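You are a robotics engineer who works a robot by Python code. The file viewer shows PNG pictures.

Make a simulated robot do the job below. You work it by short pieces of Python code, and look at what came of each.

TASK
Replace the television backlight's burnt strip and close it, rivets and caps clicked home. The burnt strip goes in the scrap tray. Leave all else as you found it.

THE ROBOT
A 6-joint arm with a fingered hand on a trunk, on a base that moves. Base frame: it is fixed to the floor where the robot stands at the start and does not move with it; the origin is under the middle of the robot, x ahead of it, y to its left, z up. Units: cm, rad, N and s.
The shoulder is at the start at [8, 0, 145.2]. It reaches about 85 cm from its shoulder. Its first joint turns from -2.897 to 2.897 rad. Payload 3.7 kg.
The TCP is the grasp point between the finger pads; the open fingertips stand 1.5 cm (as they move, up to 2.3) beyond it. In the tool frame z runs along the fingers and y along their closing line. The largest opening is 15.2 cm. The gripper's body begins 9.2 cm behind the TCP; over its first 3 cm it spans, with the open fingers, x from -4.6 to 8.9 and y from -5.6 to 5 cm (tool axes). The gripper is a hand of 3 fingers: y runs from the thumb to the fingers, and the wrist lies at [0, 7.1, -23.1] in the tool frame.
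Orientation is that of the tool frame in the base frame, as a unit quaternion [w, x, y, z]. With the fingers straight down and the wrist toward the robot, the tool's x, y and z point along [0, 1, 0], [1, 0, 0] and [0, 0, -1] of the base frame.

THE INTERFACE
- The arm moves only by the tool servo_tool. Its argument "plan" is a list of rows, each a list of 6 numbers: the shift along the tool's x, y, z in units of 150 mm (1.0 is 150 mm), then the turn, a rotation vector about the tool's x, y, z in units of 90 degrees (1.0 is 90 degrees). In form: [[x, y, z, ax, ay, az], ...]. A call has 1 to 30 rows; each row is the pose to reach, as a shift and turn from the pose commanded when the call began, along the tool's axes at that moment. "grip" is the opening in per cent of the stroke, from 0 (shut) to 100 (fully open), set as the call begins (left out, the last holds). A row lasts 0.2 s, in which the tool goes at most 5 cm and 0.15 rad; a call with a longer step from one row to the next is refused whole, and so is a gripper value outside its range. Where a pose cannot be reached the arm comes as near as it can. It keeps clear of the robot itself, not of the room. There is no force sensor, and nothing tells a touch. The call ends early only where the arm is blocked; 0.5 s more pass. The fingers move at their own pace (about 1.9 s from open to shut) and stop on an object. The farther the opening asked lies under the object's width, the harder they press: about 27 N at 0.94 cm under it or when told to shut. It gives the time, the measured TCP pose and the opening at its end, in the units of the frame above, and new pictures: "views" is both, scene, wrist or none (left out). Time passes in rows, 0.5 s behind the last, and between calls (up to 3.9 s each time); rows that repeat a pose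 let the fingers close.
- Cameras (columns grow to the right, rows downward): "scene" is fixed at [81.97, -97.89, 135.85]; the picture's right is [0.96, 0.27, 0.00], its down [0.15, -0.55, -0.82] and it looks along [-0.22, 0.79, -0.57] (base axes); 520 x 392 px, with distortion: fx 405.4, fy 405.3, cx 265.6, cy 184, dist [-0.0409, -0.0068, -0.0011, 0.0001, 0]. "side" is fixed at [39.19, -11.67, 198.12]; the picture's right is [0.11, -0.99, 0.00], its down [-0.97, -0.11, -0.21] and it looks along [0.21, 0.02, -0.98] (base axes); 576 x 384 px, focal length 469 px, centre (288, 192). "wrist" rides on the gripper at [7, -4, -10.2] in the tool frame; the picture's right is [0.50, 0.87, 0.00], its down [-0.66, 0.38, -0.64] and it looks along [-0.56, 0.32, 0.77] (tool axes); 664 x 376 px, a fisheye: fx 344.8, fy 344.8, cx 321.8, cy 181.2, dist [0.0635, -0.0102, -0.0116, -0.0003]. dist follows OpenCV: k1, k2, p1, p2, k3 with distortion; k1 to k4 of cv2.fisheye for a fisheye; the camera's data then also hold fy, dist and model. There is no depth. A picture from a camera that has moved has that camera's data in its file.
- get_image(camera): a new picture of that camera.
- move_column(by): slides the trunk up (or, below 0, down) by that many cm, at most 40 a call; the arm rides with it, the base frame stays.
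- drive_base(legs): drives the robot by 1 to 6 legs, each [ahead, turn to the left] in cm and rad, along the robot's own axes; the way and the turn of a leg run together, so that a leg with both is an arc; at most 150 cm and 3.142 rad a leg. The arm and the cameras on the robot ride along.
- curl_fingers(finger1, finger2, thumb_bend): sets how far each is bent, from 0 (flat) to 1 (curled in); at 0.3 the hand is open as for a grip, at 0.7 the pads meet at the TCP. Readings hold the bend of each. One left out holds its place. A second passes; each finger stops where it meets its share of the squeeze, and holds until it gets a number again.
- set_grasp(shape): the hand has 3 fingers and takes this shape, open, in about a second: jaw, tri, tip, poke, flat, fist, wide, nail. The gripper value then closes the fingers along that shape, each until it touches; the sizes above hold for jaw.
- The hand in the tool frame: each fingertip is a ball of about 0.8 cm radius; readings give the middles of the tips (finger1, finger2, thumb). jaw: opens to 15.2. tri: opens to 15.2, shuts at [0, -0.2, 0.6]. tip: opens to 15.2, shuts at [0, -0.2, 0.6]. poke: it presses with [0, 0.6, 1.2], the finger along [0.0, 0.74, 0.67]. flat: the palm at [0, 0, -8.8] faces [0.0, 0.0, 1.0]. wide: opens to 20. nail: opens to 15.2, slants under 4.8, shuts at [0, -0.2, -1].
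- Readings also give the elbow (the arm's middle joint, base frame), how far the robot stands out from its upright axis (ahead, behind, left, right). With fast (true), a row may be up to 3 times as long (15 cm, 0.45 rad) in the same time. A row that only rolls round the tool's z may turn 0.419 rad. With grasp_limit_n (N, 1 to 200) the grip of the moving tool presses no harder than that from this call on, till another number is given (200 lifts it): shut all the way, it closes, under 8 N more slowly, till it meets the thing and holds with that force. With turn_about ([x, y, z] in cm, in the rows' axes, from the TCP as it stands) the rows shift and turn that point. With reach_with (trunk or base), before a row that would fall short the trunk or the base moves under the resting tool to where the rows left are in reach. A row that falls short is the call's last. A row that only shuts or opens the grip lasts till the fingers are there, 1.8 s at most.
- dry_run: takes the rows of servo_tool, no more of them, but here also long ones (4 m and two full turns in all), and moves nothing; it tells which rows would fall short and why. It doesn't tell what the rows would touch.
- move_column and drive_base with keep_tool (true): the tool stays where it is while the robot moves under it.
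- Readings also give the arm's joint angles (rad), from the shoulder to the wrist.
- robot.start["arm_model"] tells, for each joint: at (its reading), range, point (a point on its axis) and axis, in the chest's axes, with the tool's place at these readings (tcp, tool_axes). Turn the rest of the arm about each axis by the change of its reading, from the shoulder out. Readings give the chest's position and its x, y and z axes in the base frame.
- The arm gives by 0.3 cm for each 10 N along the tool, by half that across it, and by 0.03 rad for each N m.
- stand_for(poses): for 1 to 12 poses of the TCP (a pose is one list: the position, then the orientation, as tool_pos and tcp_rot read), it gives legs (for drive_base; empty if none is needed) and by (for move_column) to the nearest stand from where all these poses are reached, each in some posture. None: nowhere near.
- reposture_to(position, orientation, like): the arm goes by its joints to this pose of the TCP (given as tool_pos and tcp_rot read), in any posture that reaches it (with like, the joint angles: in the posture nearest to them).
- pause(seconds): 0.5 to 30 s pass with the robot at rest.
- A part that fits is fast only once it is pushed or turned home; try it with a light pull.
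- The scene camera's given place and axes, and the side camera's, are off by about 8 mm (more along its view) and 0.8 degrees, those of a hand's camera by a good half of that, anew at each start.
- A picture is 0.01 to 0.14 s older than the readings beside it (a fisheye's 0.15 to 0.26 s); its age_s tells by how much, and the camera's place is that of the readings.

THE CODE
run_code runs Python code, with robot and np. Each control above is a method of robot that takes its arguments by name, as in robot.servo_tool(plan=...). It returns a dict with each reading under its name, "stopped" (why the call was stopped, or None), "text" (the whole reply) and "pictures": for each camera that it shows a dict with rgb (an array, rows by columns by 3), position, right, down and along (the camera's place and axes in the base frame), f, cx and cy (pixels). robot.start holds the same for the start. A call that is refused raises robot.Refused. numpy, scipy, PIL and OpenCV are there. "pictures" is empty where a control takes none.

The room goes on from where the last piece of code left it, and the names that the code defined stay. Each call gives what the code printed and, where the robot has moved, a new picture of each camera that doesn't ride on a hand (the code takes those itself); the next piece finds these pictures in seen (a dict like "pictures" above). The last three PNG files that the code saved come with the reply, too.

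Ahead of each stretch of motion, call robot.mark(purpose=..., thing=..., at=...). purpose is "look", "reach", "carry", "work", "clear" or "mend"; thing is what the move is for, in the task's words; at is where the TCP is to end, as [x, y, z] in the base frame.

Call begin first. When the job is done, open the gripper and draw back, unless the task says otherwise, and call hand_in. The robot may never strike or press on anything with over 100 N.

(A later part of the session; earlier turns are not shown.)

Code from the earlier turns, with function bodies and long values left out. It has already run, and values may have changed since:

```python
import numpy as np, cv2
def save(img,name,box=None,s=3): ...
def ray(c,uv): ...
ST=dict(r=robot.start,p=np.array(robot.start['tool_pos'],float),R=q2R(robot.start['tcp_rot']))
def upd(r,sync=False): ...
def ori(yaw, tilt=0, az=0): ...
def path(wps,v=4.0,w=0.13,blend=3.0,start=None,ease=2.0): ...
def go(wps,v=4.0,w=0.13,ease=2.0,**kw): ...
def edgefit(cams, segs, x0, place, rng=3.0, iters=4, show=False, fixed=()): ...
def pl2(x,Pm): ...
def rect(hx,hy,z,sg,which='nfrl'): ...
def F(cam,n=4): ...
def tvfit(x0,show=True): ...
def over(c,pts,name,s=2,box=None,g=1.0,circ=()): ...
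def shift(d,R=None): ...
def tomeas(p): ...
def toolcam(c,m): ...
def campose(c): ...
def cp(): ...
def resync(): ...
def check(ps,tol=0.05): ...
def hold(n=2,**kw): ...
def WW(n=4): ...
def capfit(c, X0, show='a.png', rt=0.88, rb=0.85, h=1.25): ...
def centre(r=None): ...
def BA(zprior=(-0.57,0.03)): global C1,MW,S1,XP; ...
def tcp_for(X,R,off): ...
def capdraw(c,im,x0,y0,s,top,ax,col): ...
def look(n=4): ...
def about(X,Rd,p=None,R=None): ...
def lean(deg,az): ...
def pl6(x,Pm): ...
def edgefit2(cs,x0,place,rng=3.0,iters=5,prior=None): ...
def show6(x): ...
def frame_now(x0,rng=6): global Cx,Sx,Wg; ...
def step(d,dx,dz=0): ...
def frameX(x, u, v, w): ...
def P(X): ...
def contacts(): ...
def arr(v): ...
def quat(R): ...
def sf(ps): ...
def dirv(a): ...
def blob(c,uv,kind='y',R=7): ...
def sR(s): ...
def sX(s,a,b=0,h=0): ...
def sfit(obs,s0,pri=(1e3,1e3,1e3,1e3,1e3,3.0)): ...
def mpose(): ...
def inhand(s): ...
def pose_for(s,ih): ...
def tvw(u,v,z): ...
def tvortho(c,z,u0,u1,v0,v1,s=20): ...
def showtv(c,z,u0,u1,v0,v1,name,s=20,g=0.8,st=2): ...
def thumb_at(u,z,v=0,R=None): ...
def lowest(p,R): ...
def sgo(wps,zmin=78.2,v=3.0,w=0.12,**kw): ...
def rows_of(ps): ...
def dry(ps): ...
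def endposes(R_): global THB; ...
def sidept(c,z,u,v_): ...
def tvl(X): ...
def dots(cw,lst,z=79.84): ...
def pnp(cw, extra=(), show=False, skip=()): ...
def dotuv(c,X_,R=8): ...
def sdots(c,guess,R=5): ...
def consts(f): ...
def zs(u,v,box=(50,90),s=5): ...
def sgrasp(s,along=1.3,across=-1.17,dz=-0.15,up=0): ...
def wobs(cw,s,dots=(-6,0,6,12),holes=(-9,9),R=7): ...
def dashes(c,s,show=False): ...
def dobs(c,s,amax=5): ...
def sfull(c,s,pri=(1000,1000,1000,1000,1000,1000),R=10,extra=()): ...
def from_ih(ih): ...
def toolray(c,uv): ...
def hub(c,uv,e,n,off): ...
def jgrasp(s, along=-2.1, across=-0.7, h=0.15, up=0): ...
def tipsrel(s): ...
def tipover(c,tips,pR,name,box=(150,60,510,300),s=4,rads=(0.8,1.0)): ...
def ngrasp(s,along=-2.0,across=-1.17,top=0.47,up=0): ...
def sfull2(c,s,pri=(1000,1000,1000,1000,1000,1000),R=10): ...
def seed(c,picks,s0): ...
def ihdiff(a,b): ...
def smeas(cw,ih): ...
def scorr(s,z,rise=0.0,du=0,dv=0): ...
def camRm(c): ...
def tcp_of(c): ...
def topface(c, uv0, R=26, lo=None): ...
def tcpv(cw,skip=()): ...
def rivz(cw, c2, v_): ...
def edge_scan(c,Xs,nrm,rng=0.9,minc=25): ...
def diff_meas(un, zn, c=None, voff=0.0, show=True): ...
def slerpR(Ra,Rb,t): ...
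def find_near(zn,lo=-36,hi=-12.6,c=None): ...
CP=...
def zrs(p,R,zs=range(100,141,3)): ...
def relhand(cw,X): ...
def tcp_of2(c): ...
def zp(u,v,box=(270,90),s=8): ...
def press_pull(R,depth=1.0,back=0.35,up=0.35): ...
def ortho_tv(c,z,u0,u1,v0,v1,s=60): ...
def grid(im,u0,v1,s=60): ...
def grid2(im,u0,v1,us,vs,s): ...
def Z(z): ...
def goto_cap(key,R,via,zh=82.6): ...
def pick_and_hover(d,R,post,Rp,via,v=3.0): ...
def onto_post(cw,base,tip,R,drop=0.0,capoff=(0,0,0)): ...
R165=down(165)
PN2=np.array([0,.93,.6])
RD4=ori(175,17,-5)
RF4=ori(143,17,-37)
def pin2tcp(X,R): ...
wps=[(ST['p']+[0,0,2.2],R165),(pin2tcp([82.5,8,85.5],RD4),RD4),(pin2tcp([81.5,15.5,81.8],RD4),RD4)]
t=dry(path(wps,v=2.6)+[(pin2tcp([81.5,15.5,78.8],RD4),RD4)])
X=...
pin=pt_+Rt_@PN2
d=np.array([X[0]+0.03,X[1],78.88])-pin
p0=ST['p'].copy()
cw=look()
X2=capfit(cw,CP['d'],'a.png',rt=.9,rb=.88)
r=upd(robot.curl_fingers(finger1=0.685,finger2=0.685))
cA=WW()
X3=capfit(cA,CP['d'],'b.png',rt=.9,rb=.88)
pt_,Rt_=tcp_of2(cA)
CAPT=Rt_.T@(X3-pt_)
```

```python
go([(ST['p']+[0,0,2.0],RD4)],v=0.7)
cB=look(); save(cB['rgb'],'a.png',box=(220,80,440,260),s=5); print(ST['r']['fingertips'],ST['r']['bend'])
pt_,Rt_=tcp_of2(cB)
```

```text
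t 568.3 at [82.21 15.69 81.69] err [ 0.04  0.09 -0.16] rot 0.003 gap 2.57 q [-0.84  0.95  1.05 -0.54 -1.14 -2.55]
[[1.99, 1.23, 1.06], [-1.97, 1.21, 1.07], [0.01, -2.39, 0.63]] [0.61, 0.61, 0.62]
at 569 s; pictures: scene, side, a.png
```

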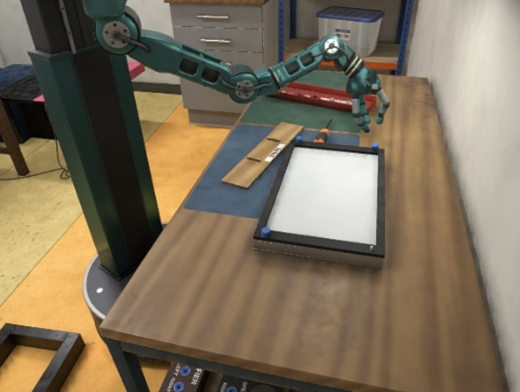

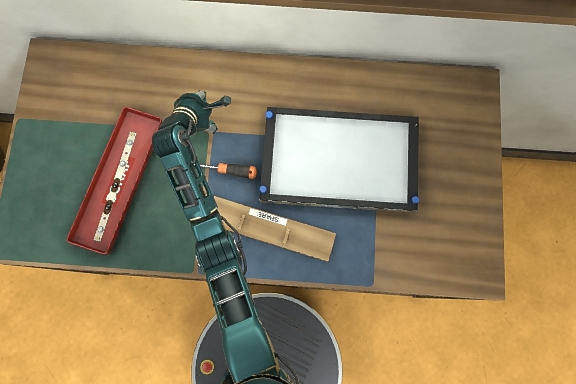

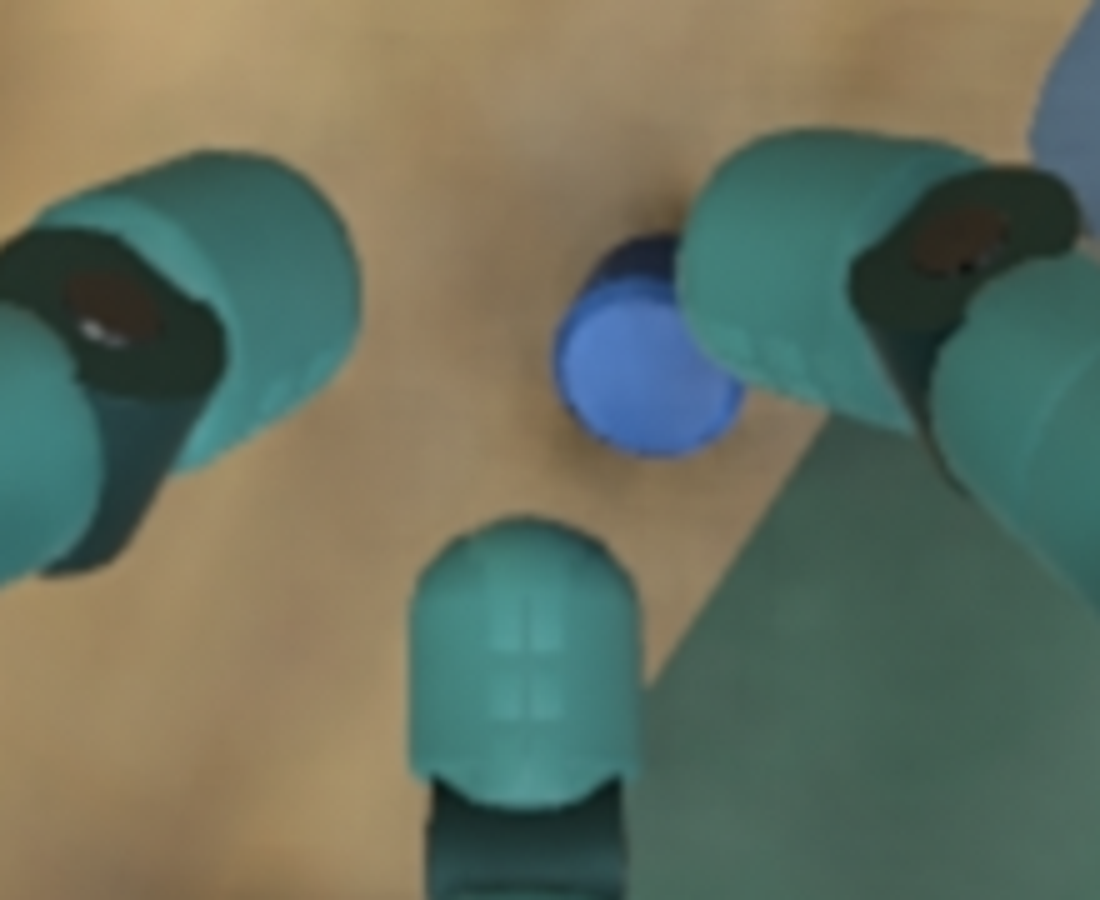

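```python
X4=capfit(cB,CP['d'],'b.png',rt=.9,rb=.88)
PC=np.array([0,1.0,0.98])   # pinch middle with curled fingers
pin=pt_+Rt_@PC; print('pin',pin,'cap',X4)
d=np.array([X4[0]+0.02-pin[0],X4[1]-pin[1],-1.33]); print(d)
robot.mark(purpose='mend',thing='cap',at=[float(v) for v in np.round(mpose()[0]+d,1)])
go([(ST['p']+d,RD4)],v=0.5)
cw=look(); save(cw['rgb'],'c.png',box=(220,80,440,260),s=5)
X2=capfit(cw,CP['d'],'a.png',rt=.9,rb=.88); pt_,Rt_=tcp_of2(cw); print('pin',np.round(pt_+Rt_@PC,2),ST['r']['fingertips'],ST['r']['bend'],ST['r']['chest axes'][2])
pm,Rm=mpose(); print([np.round(pm+Rm@np.array(t),2) for t in ST['r']['fingertips']])
```

```text
cap [81.51 15.77 79.11] med 0.77 rel hand [-0.53  0.04 -2.52]
pin [81.41 15.68 80.43] cap [81.51 15.77 79.11]
[ 0.12  0.09 -1.33]
t 570.1 at [82.17 15.61 80.39] err [-0.12 -0.08 -0.13] rot 0.003 gap 2.57 q [-0.84  0.93  1.03 -0.55 -1.11 -2.53]
cap [81.6  16.01 79.11] med 0.66 rel hand [-0.6   0.21 -1.3 ]
pin [81.57 15.74 79.21] [[1.97, 1.08, 1.04], [-1.97, 1.21, 1.07], [0.01, -2.39, 0.63]] [0.61, 0.61, 0.62] [0.0001, 0.0001, 1.0]
[array([81.29, 13.72, 79.07]), array([81.51, 17.66, 79.  ]), array([84.64, 15.4 , 80.48])]
at 571 s; pictures: scene, side, b.png, c.png, a.png
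```

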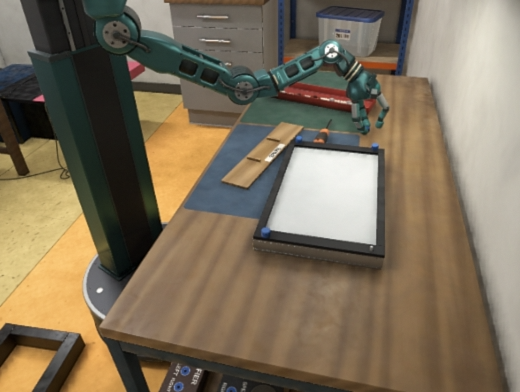

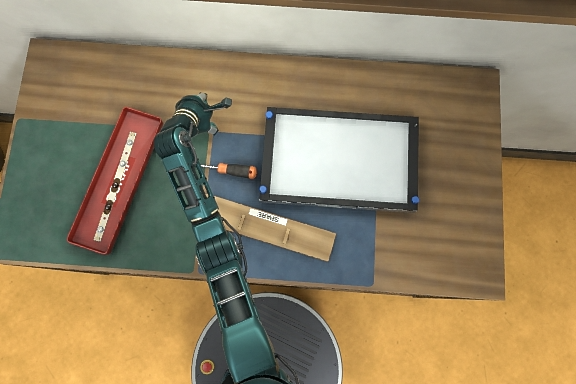

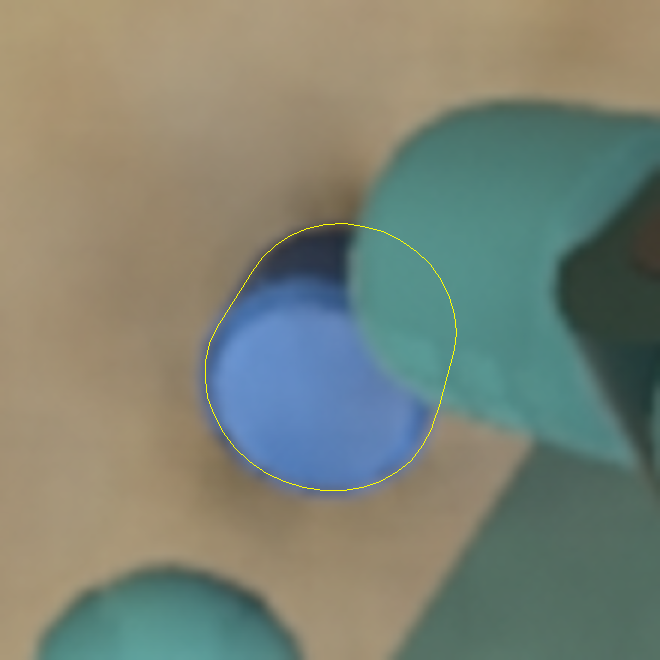

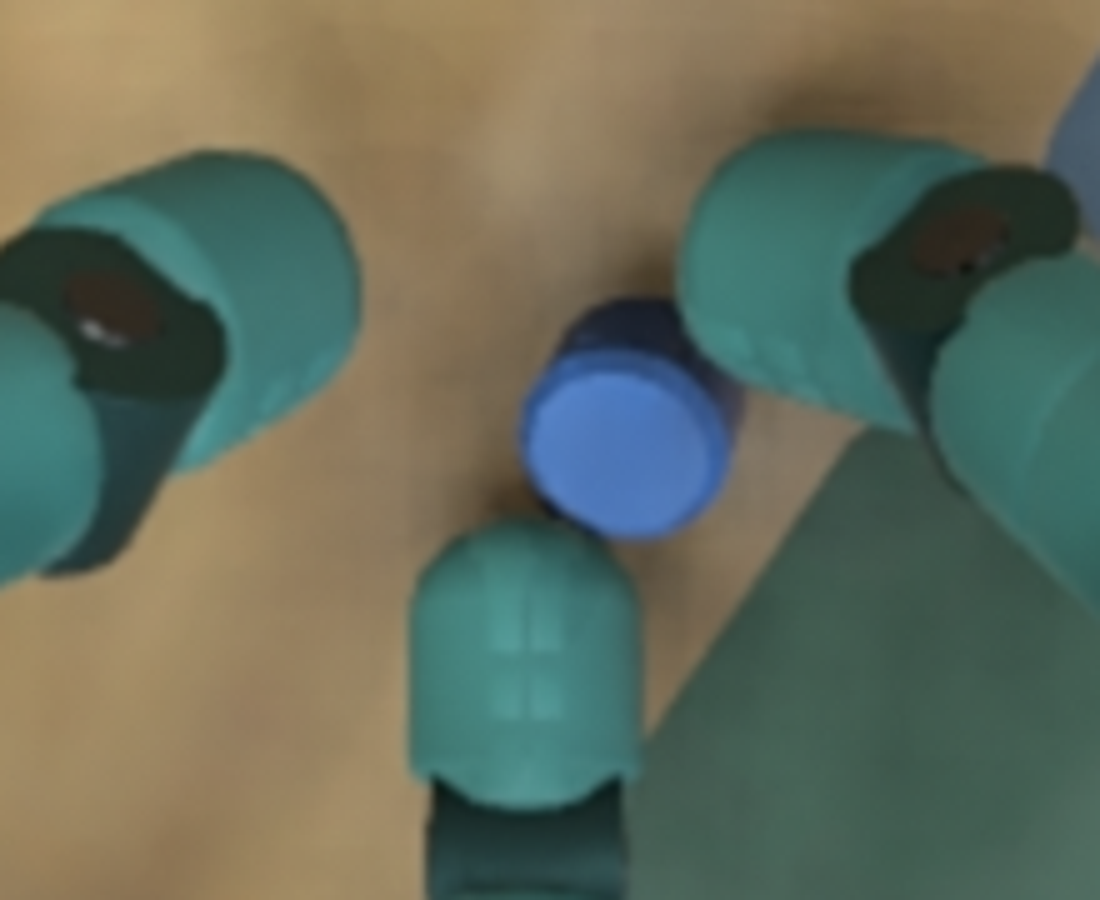

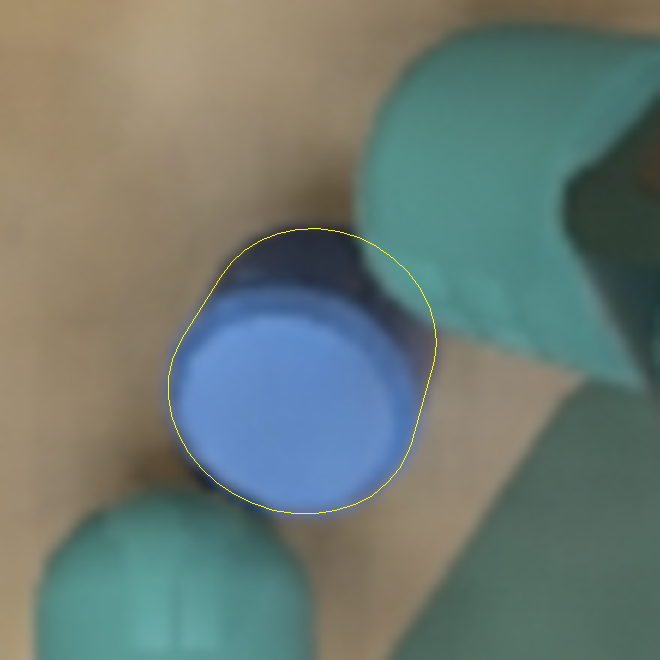

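```python
r=upd(robot.curl_fingers(finger1=0.685,finger2=0.685)); print(r['fingertips'],r['bend'],r['tool_pos'],r['chest axes'][2])
cA=WW(); save(cA['rgb'],'a.png',box=(220,80,440,260),s=5)
```

```text
[[1.52, 0.91, 0.77], [-1.21, 0.72, 0.69], [0.01, -2.39, 0.63]] [0.64, 0.67, 0.62] [82.07, 15.63, 80.5] [-0.0003, 0.0, 1.0]
at 572 s; pictures: scene, side, a.png
```

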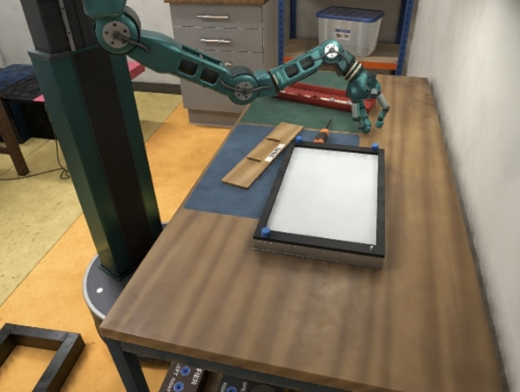

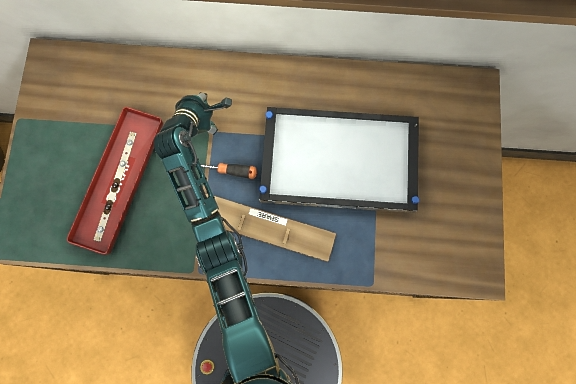

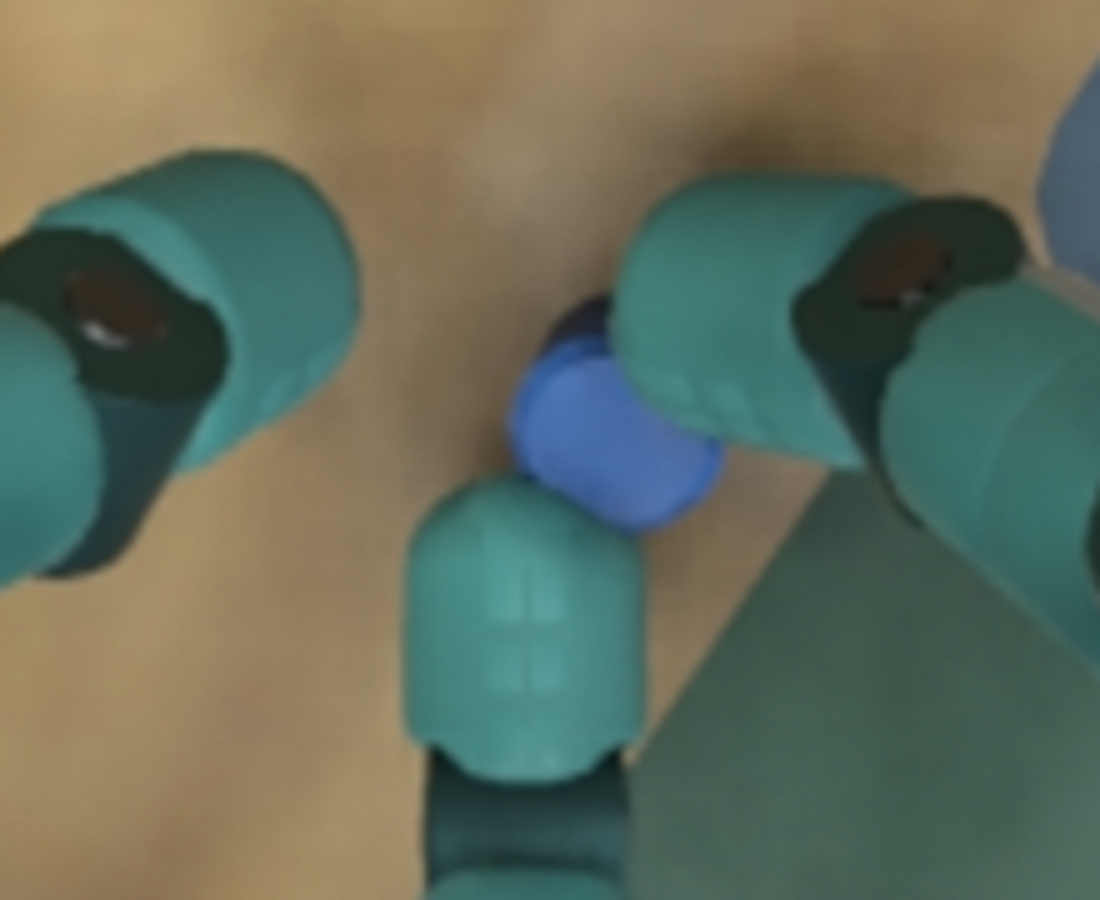

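```python
robot.mark(purpose='mend',thing='cap',at=[82.1,15.7,79.8])
hold(2,grip=21)
cw=look(); save(cw['rgb'],'c.png',box=(220,80,440,260),s=5)
X2=capfit(cw,CP['d'],'a.png',rt=.9,rb=.88); pt_,Rt_=tcp_of2(cw); print('pin',np.round(pt_+Rt_@PN2,2),ST['r']['fingertips'],ST['r']['bend'],ST['r']['chest axes'][2],ST['r']['tool_pos'],ST['p'])
```

```text
t 572.5 at [82.02 15.65 80.28] err [-0.27 -0.04 -0.24] rot 0.003 gap 2.87 q [-0.84  0.93  1.02 -0.55 -1.11 -2.53]
cap [81.72 15.81 79.11] med 0.39 rel hand [-0.51  0.18 -1.4 ]
pin [81.56 15.57 79.69] [[2.16, 1.32, 0.75], [-2.05, 1.11, 0.66], [0.0, -2.46, 0.67]] [0.61, 0.62, 0.61] [0.0001, 0.0001, 1.0] [82.03, 15.64, 80.26] [82.29 15.69 80.52]
at 573 s; pictures: scene, side, c.png, a.png
```

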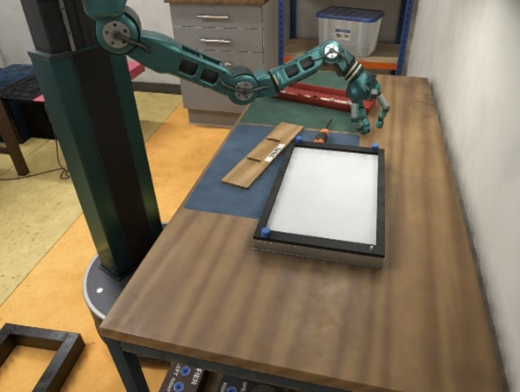

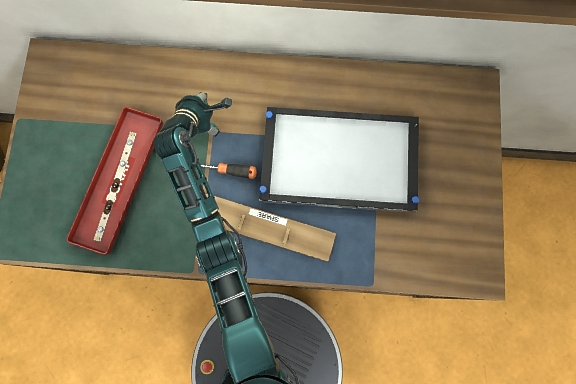

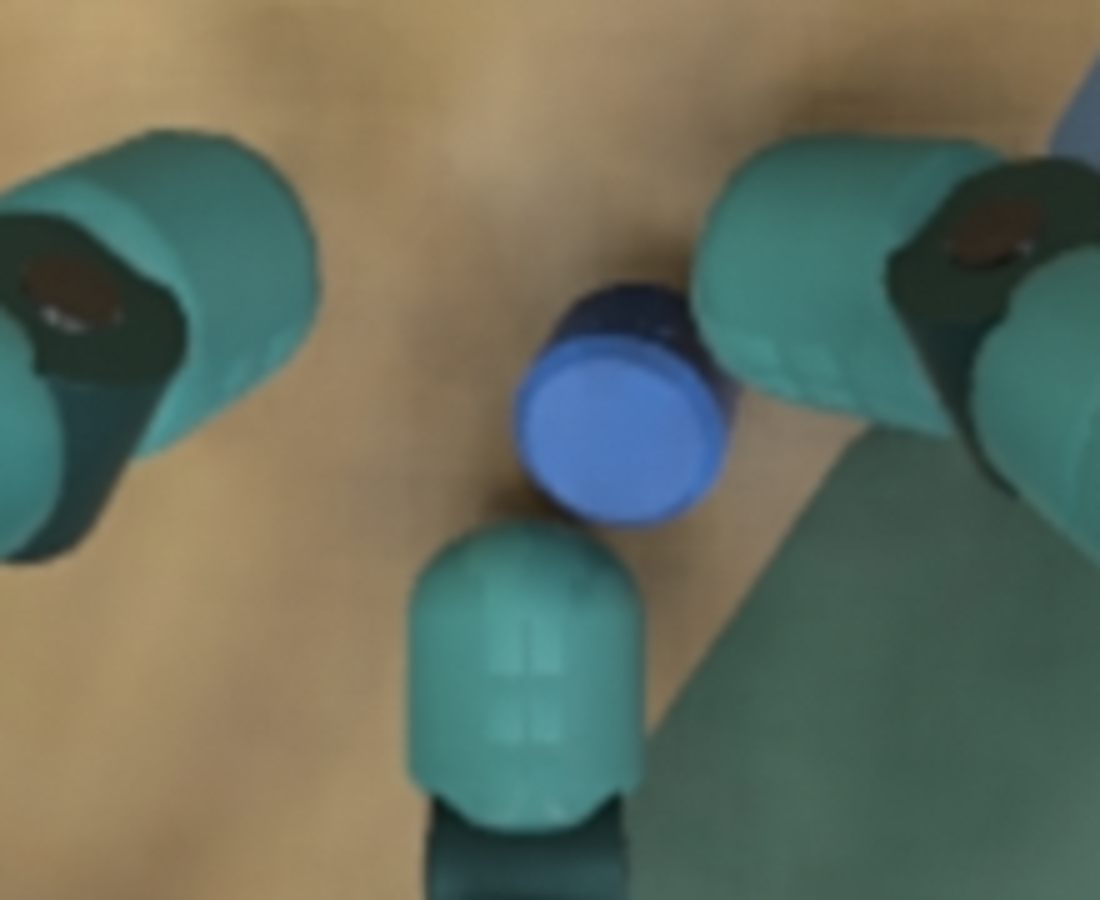

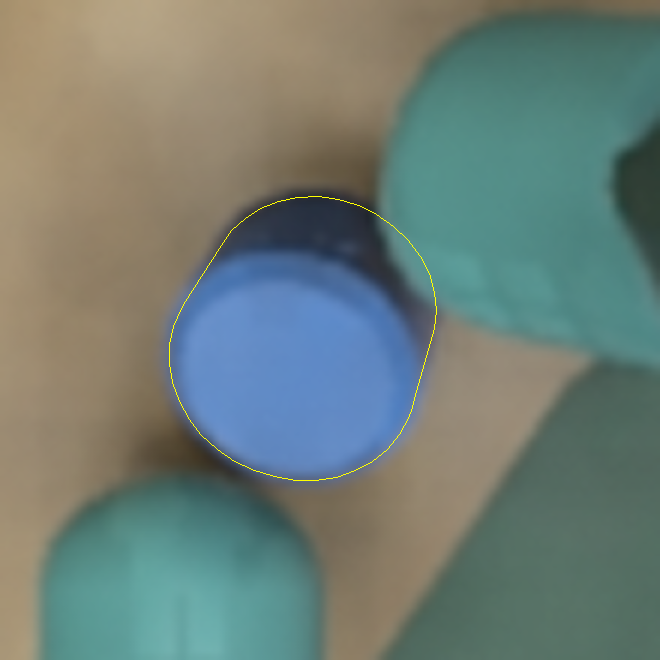

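```python
go([(ST['p']+[0.15,0.08,-0.58],RD4)],v=0.4)
c0=WW(); save(c0['rgb'],'a.png',box=(220,80,440,260),s=5); print(ST['r']['chest axes'][2],ST['r']['fingertips'])
```

```text
t 574.3 at [82.43 15.73 80.03] err [-0.01 -0.04  0.09] rot 0.005 gap 3.17 q [-0.84  0.94  0.99 -0.55 -1.09 -2.52]
[-0.0003, 0.0, 1.0] [[2.13, 1.13, 0.49], [-2.05, 1.11, 0.66], [0.01, -2.38, 0.59]]
at 574 s; pictures: scene, side, a.png
```

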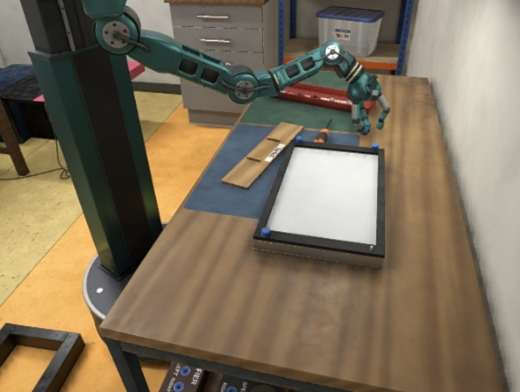

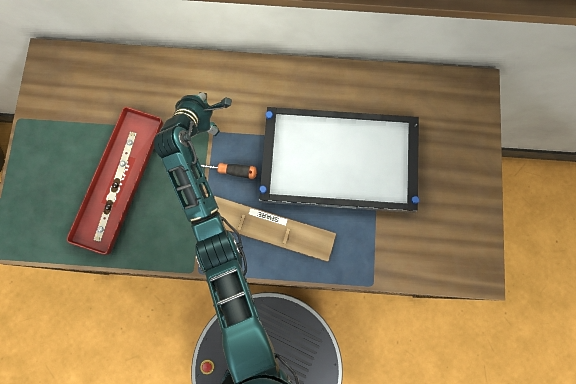

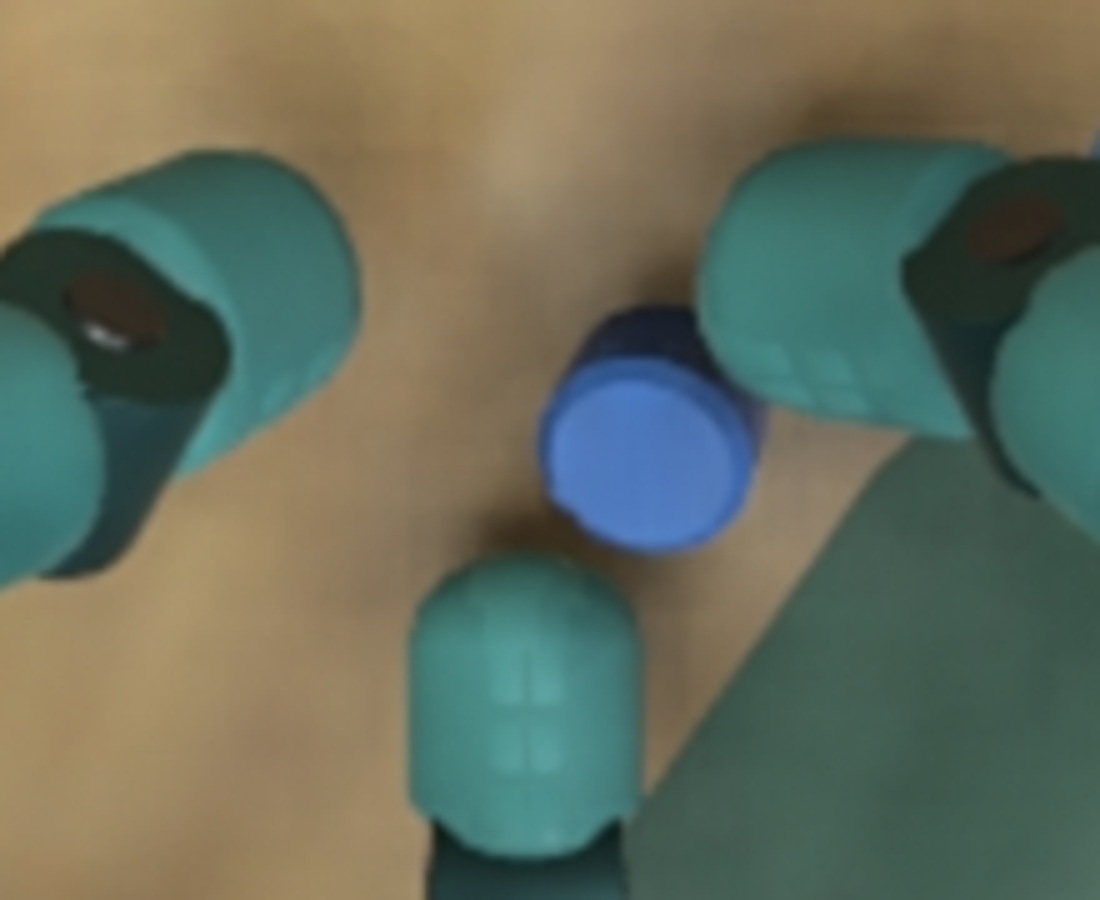

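```python
hold(4,grip=9)
c1=WW(); save(c1['rgb'],'a.png',box=(220,80,440,260),s=5); print(ST['r']['chest axes'][2],ST['r']['fingertips'],ST['r']['bend'])
```

```text
t 576.4 at [82.38 15.77 79.81] err [-0.06 -0.   -0.13] rot 0.005 gap 1.88 q [-0.84  0.94  0.99 -0.55 -1.09 -2.52]
[-0.0001, 0.0001, 1.0] [[1.44, 0.81, 0.48], [-1.4, 0.75, 0.53], [0.04, -0.37, -0.2]] [0.67, 0.67, 0.68]
at 576 s; pictures: scene, side, a.png
```

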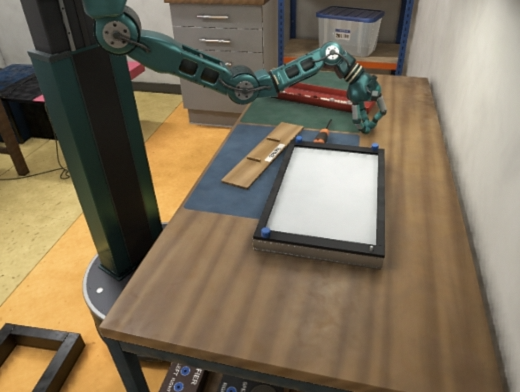

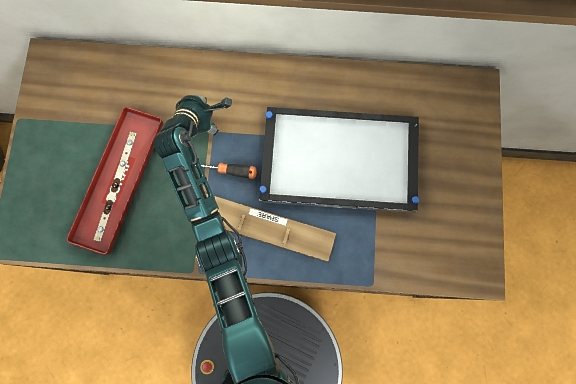

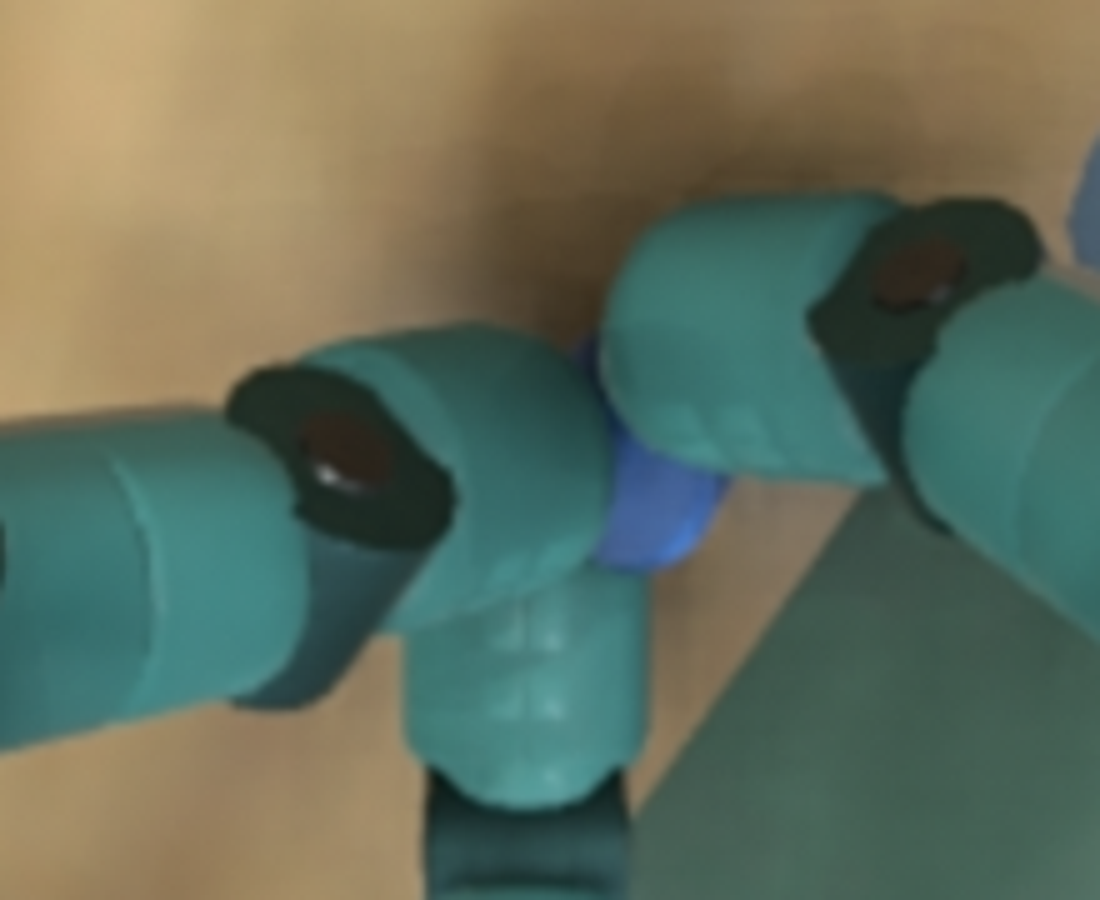

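```python
r=upd(robot.curl_fingers(thumb_bend=0.58)); print(r['fingertips'],r['bend'],r['tool_pos'],r['chest axes'][2])
cA=WW(); save(cA['rgb'],'a.png',box=(220,80,440,260),s=5)
```

```text
[[1.44, 0.81, 0.48], [-1.31, 0.73, 0.53], [0.0, -2.3, -0.13]] [0.67, 0.67, 0.57] [82.27, 15.76, 79.86] [0.0001, 0.0001, 1.0]
at 577 s; pictures: scene, side, a.png
```

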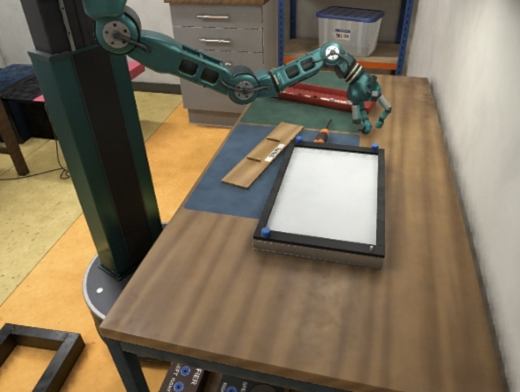

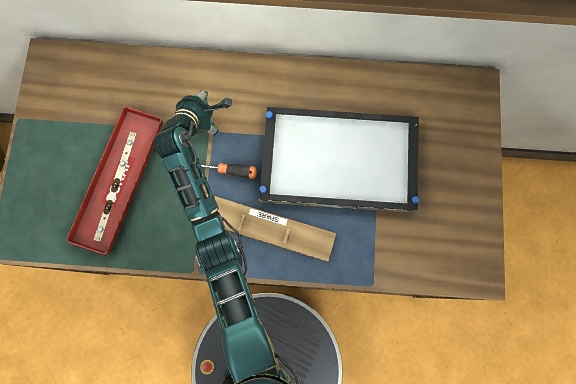

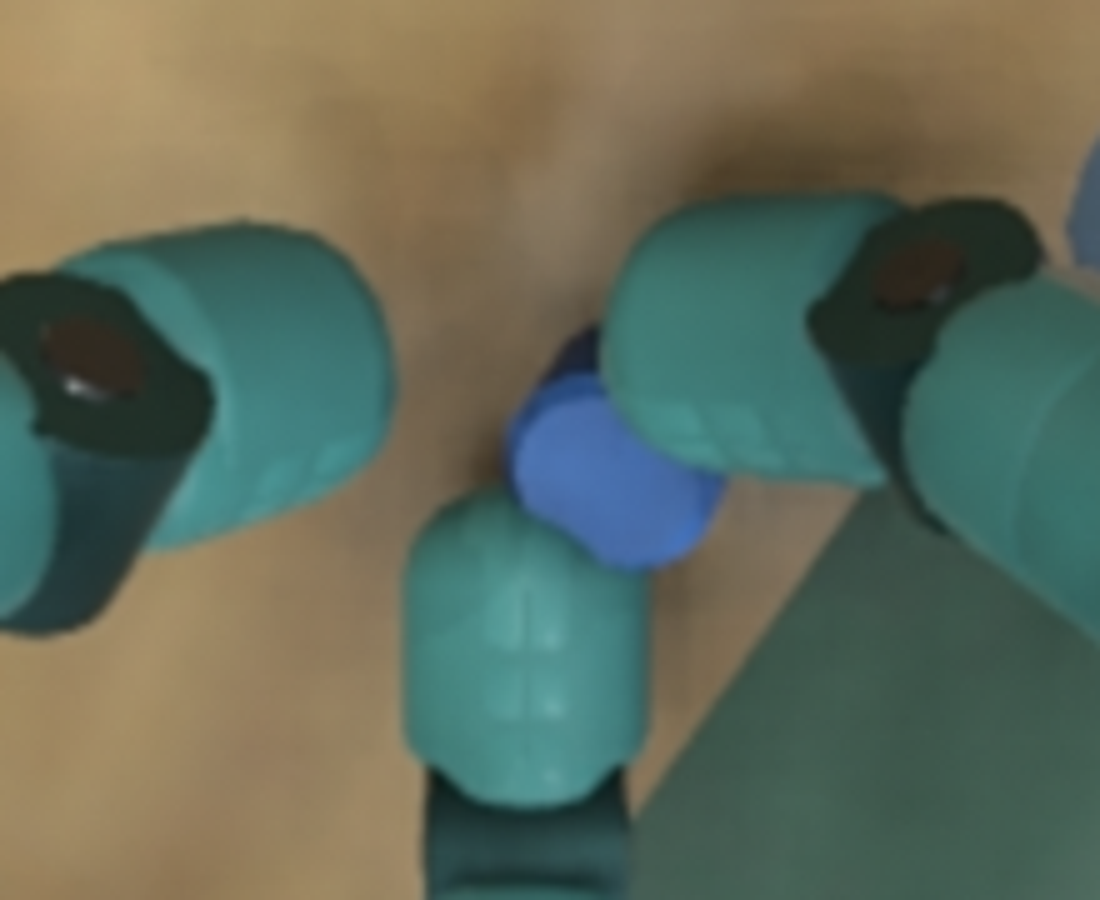

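```python
robot.mark(purpose='carry',thing='cap',at=[float(v) for v in np.round(pin2tcp([85.7,-40.2,85.3],RF4),1)])
go([(ST['p']+[0,0,1.2],RD4)],v=0.4)
cB=look(); save(cB['rgb'],'a.png',box=(220,80,440,260),s=5); print(ST['r']['fingertips'],ST['r']['bend'])
```

```text
t 578.7 at [82.41 15.8  81.01] err [-0.03  0.03 -0.13] rot 0.005 gap 1.95 q [-0.84  0.95  1.01 -0.54 -1.12 -2.53]
[[1.44, 0.81, 0.48], [-1.31, 0.73, 0.53], [0.0, -2.3, -0.13]] [0.67, 0.67, 0.57]
at 579 s; pictures: scene, side, a.png
```

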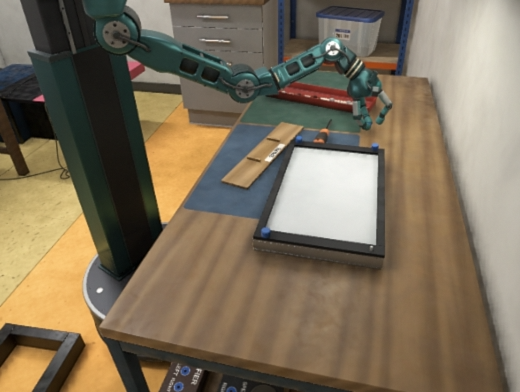

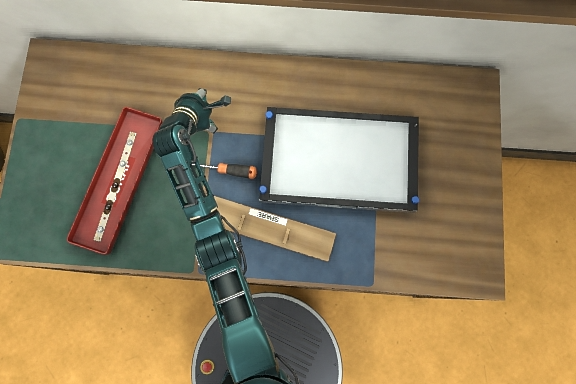

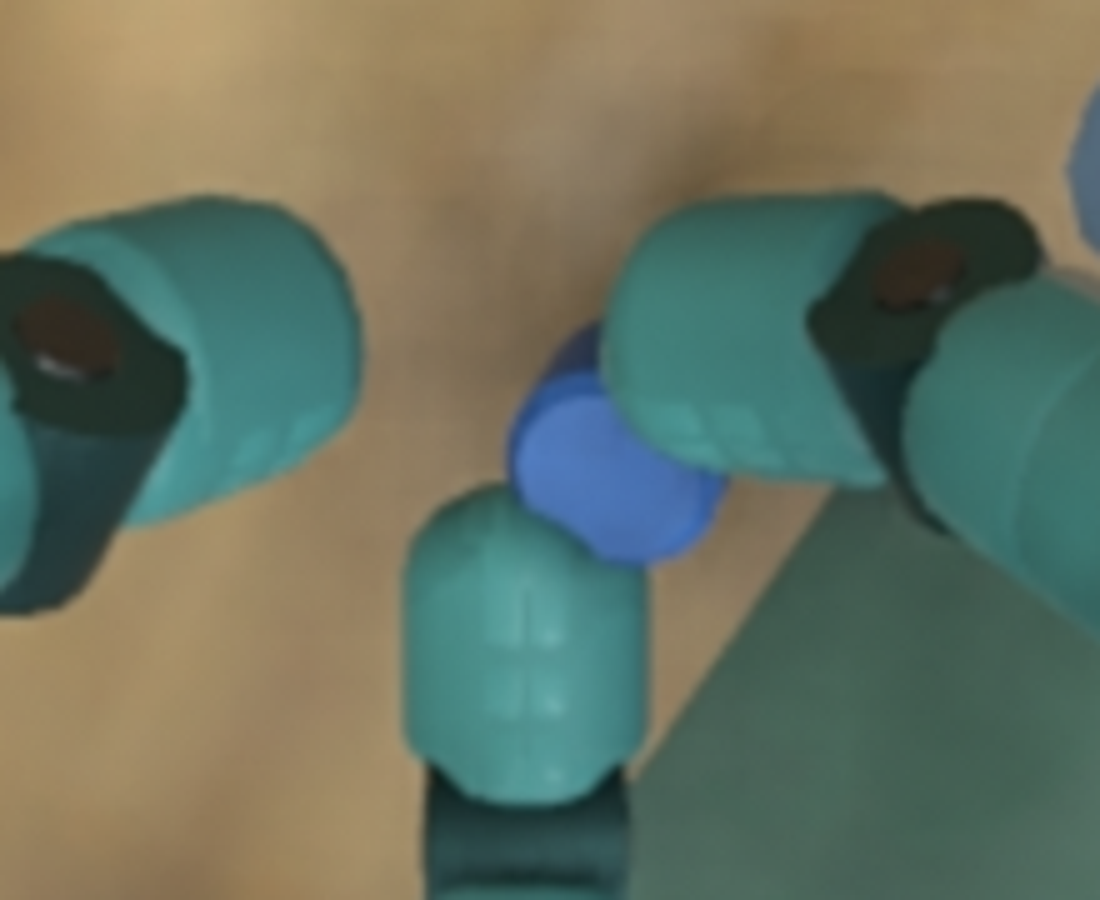

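```python
def toolray(c,uv):
    pt,Rt=tcp_of2(c); o=Rt.T@(np.array(c['position'])-pt); d=Rt.T@ray(c,[uv])[0]; return o,d
o,dd=toolray(cB,(220+616.5/5-.5,80+474.5/5-.5))
for xt in (-0.05,0.04,0.12):
    t=(xt-o[0])/dd[0]; print(np.round(o+t*dd,2))
CT=np.array([0.04,0.80,0.52])
def cap2tcp(X,R): return np.array(X,float)-R@CT
wps=[(cap2tcp([81.5,13,85.6],RD4),RD4),(cap2tcp([80,-8,85.8],ori(163,17,-17)),ori(163,17,-17)),(cap2tcp([82,-32,85.6],RF4),RF4),(cap2tcp([84.9,-38.4,85.2],RF4),RF4)]
ps=path(wps,v=2.6)
print(len(ps),dry(ps[::2]+[(cap2tcp([85.7,-40.2,84.6],RF4),RF4),(cap2tcp([85.7,-40.2,82.6],RF4),RF4)]))
```

```text
[-0.05  0.83  0.46]
[0.04 0.77 0.33]
[0.12 0.71 0.21]
25 every row is in reach
fingertips at the last pose, as now bent (base frame): [[85.0, -41.2, 82.3], [86.7, -39.1, 82.4], [88.1, -41.8, 83.8]]
at 579 s; pictures: scene, side
```

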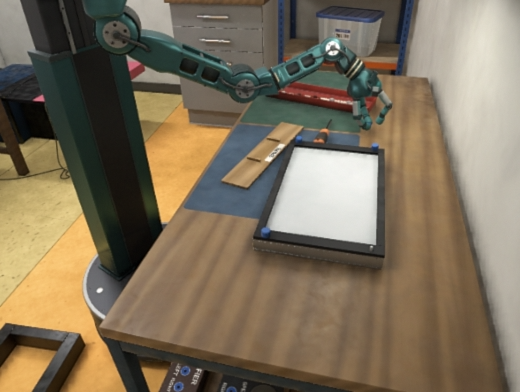

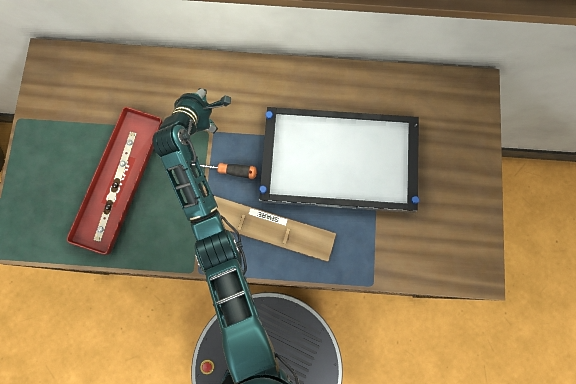

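```python
CT=np.array([0.02,0.79,0.38])
robot.mark(purpose='carry',thing='cap',at=[float(v) for v in np.round(cap2tcp([85.7,-40.2,83.3],RF4),1)])
go(wps,v=2.6)
cw=look(); save(cw['rgb'],'c.png',s=2); save(cw['rgb'],'b.png',box=(220,80,440,260),s=5)
over(cw,[[85.67,-40.21,81.87],[85.67,-40.21,82.82]],'a.png',s=8,box=(270,90,385,200))
print(ST['r']['fingertips'])
```

```text
t 584.7 at [ 85.62 -38.71  85.66] err [ 0.21  0.03 -0.27] rot 0.009 gap 1.95 q [ 0.03  1.13  0.79 -0.27 -0.96 -2.83]
[[1.44, 0.81, 0.48], [-1.31, 0.73, 0.53], [0.0, -2.3, -0.13]]
at 585 s; pictures: scene, side, c.png, b.png, a.png
```

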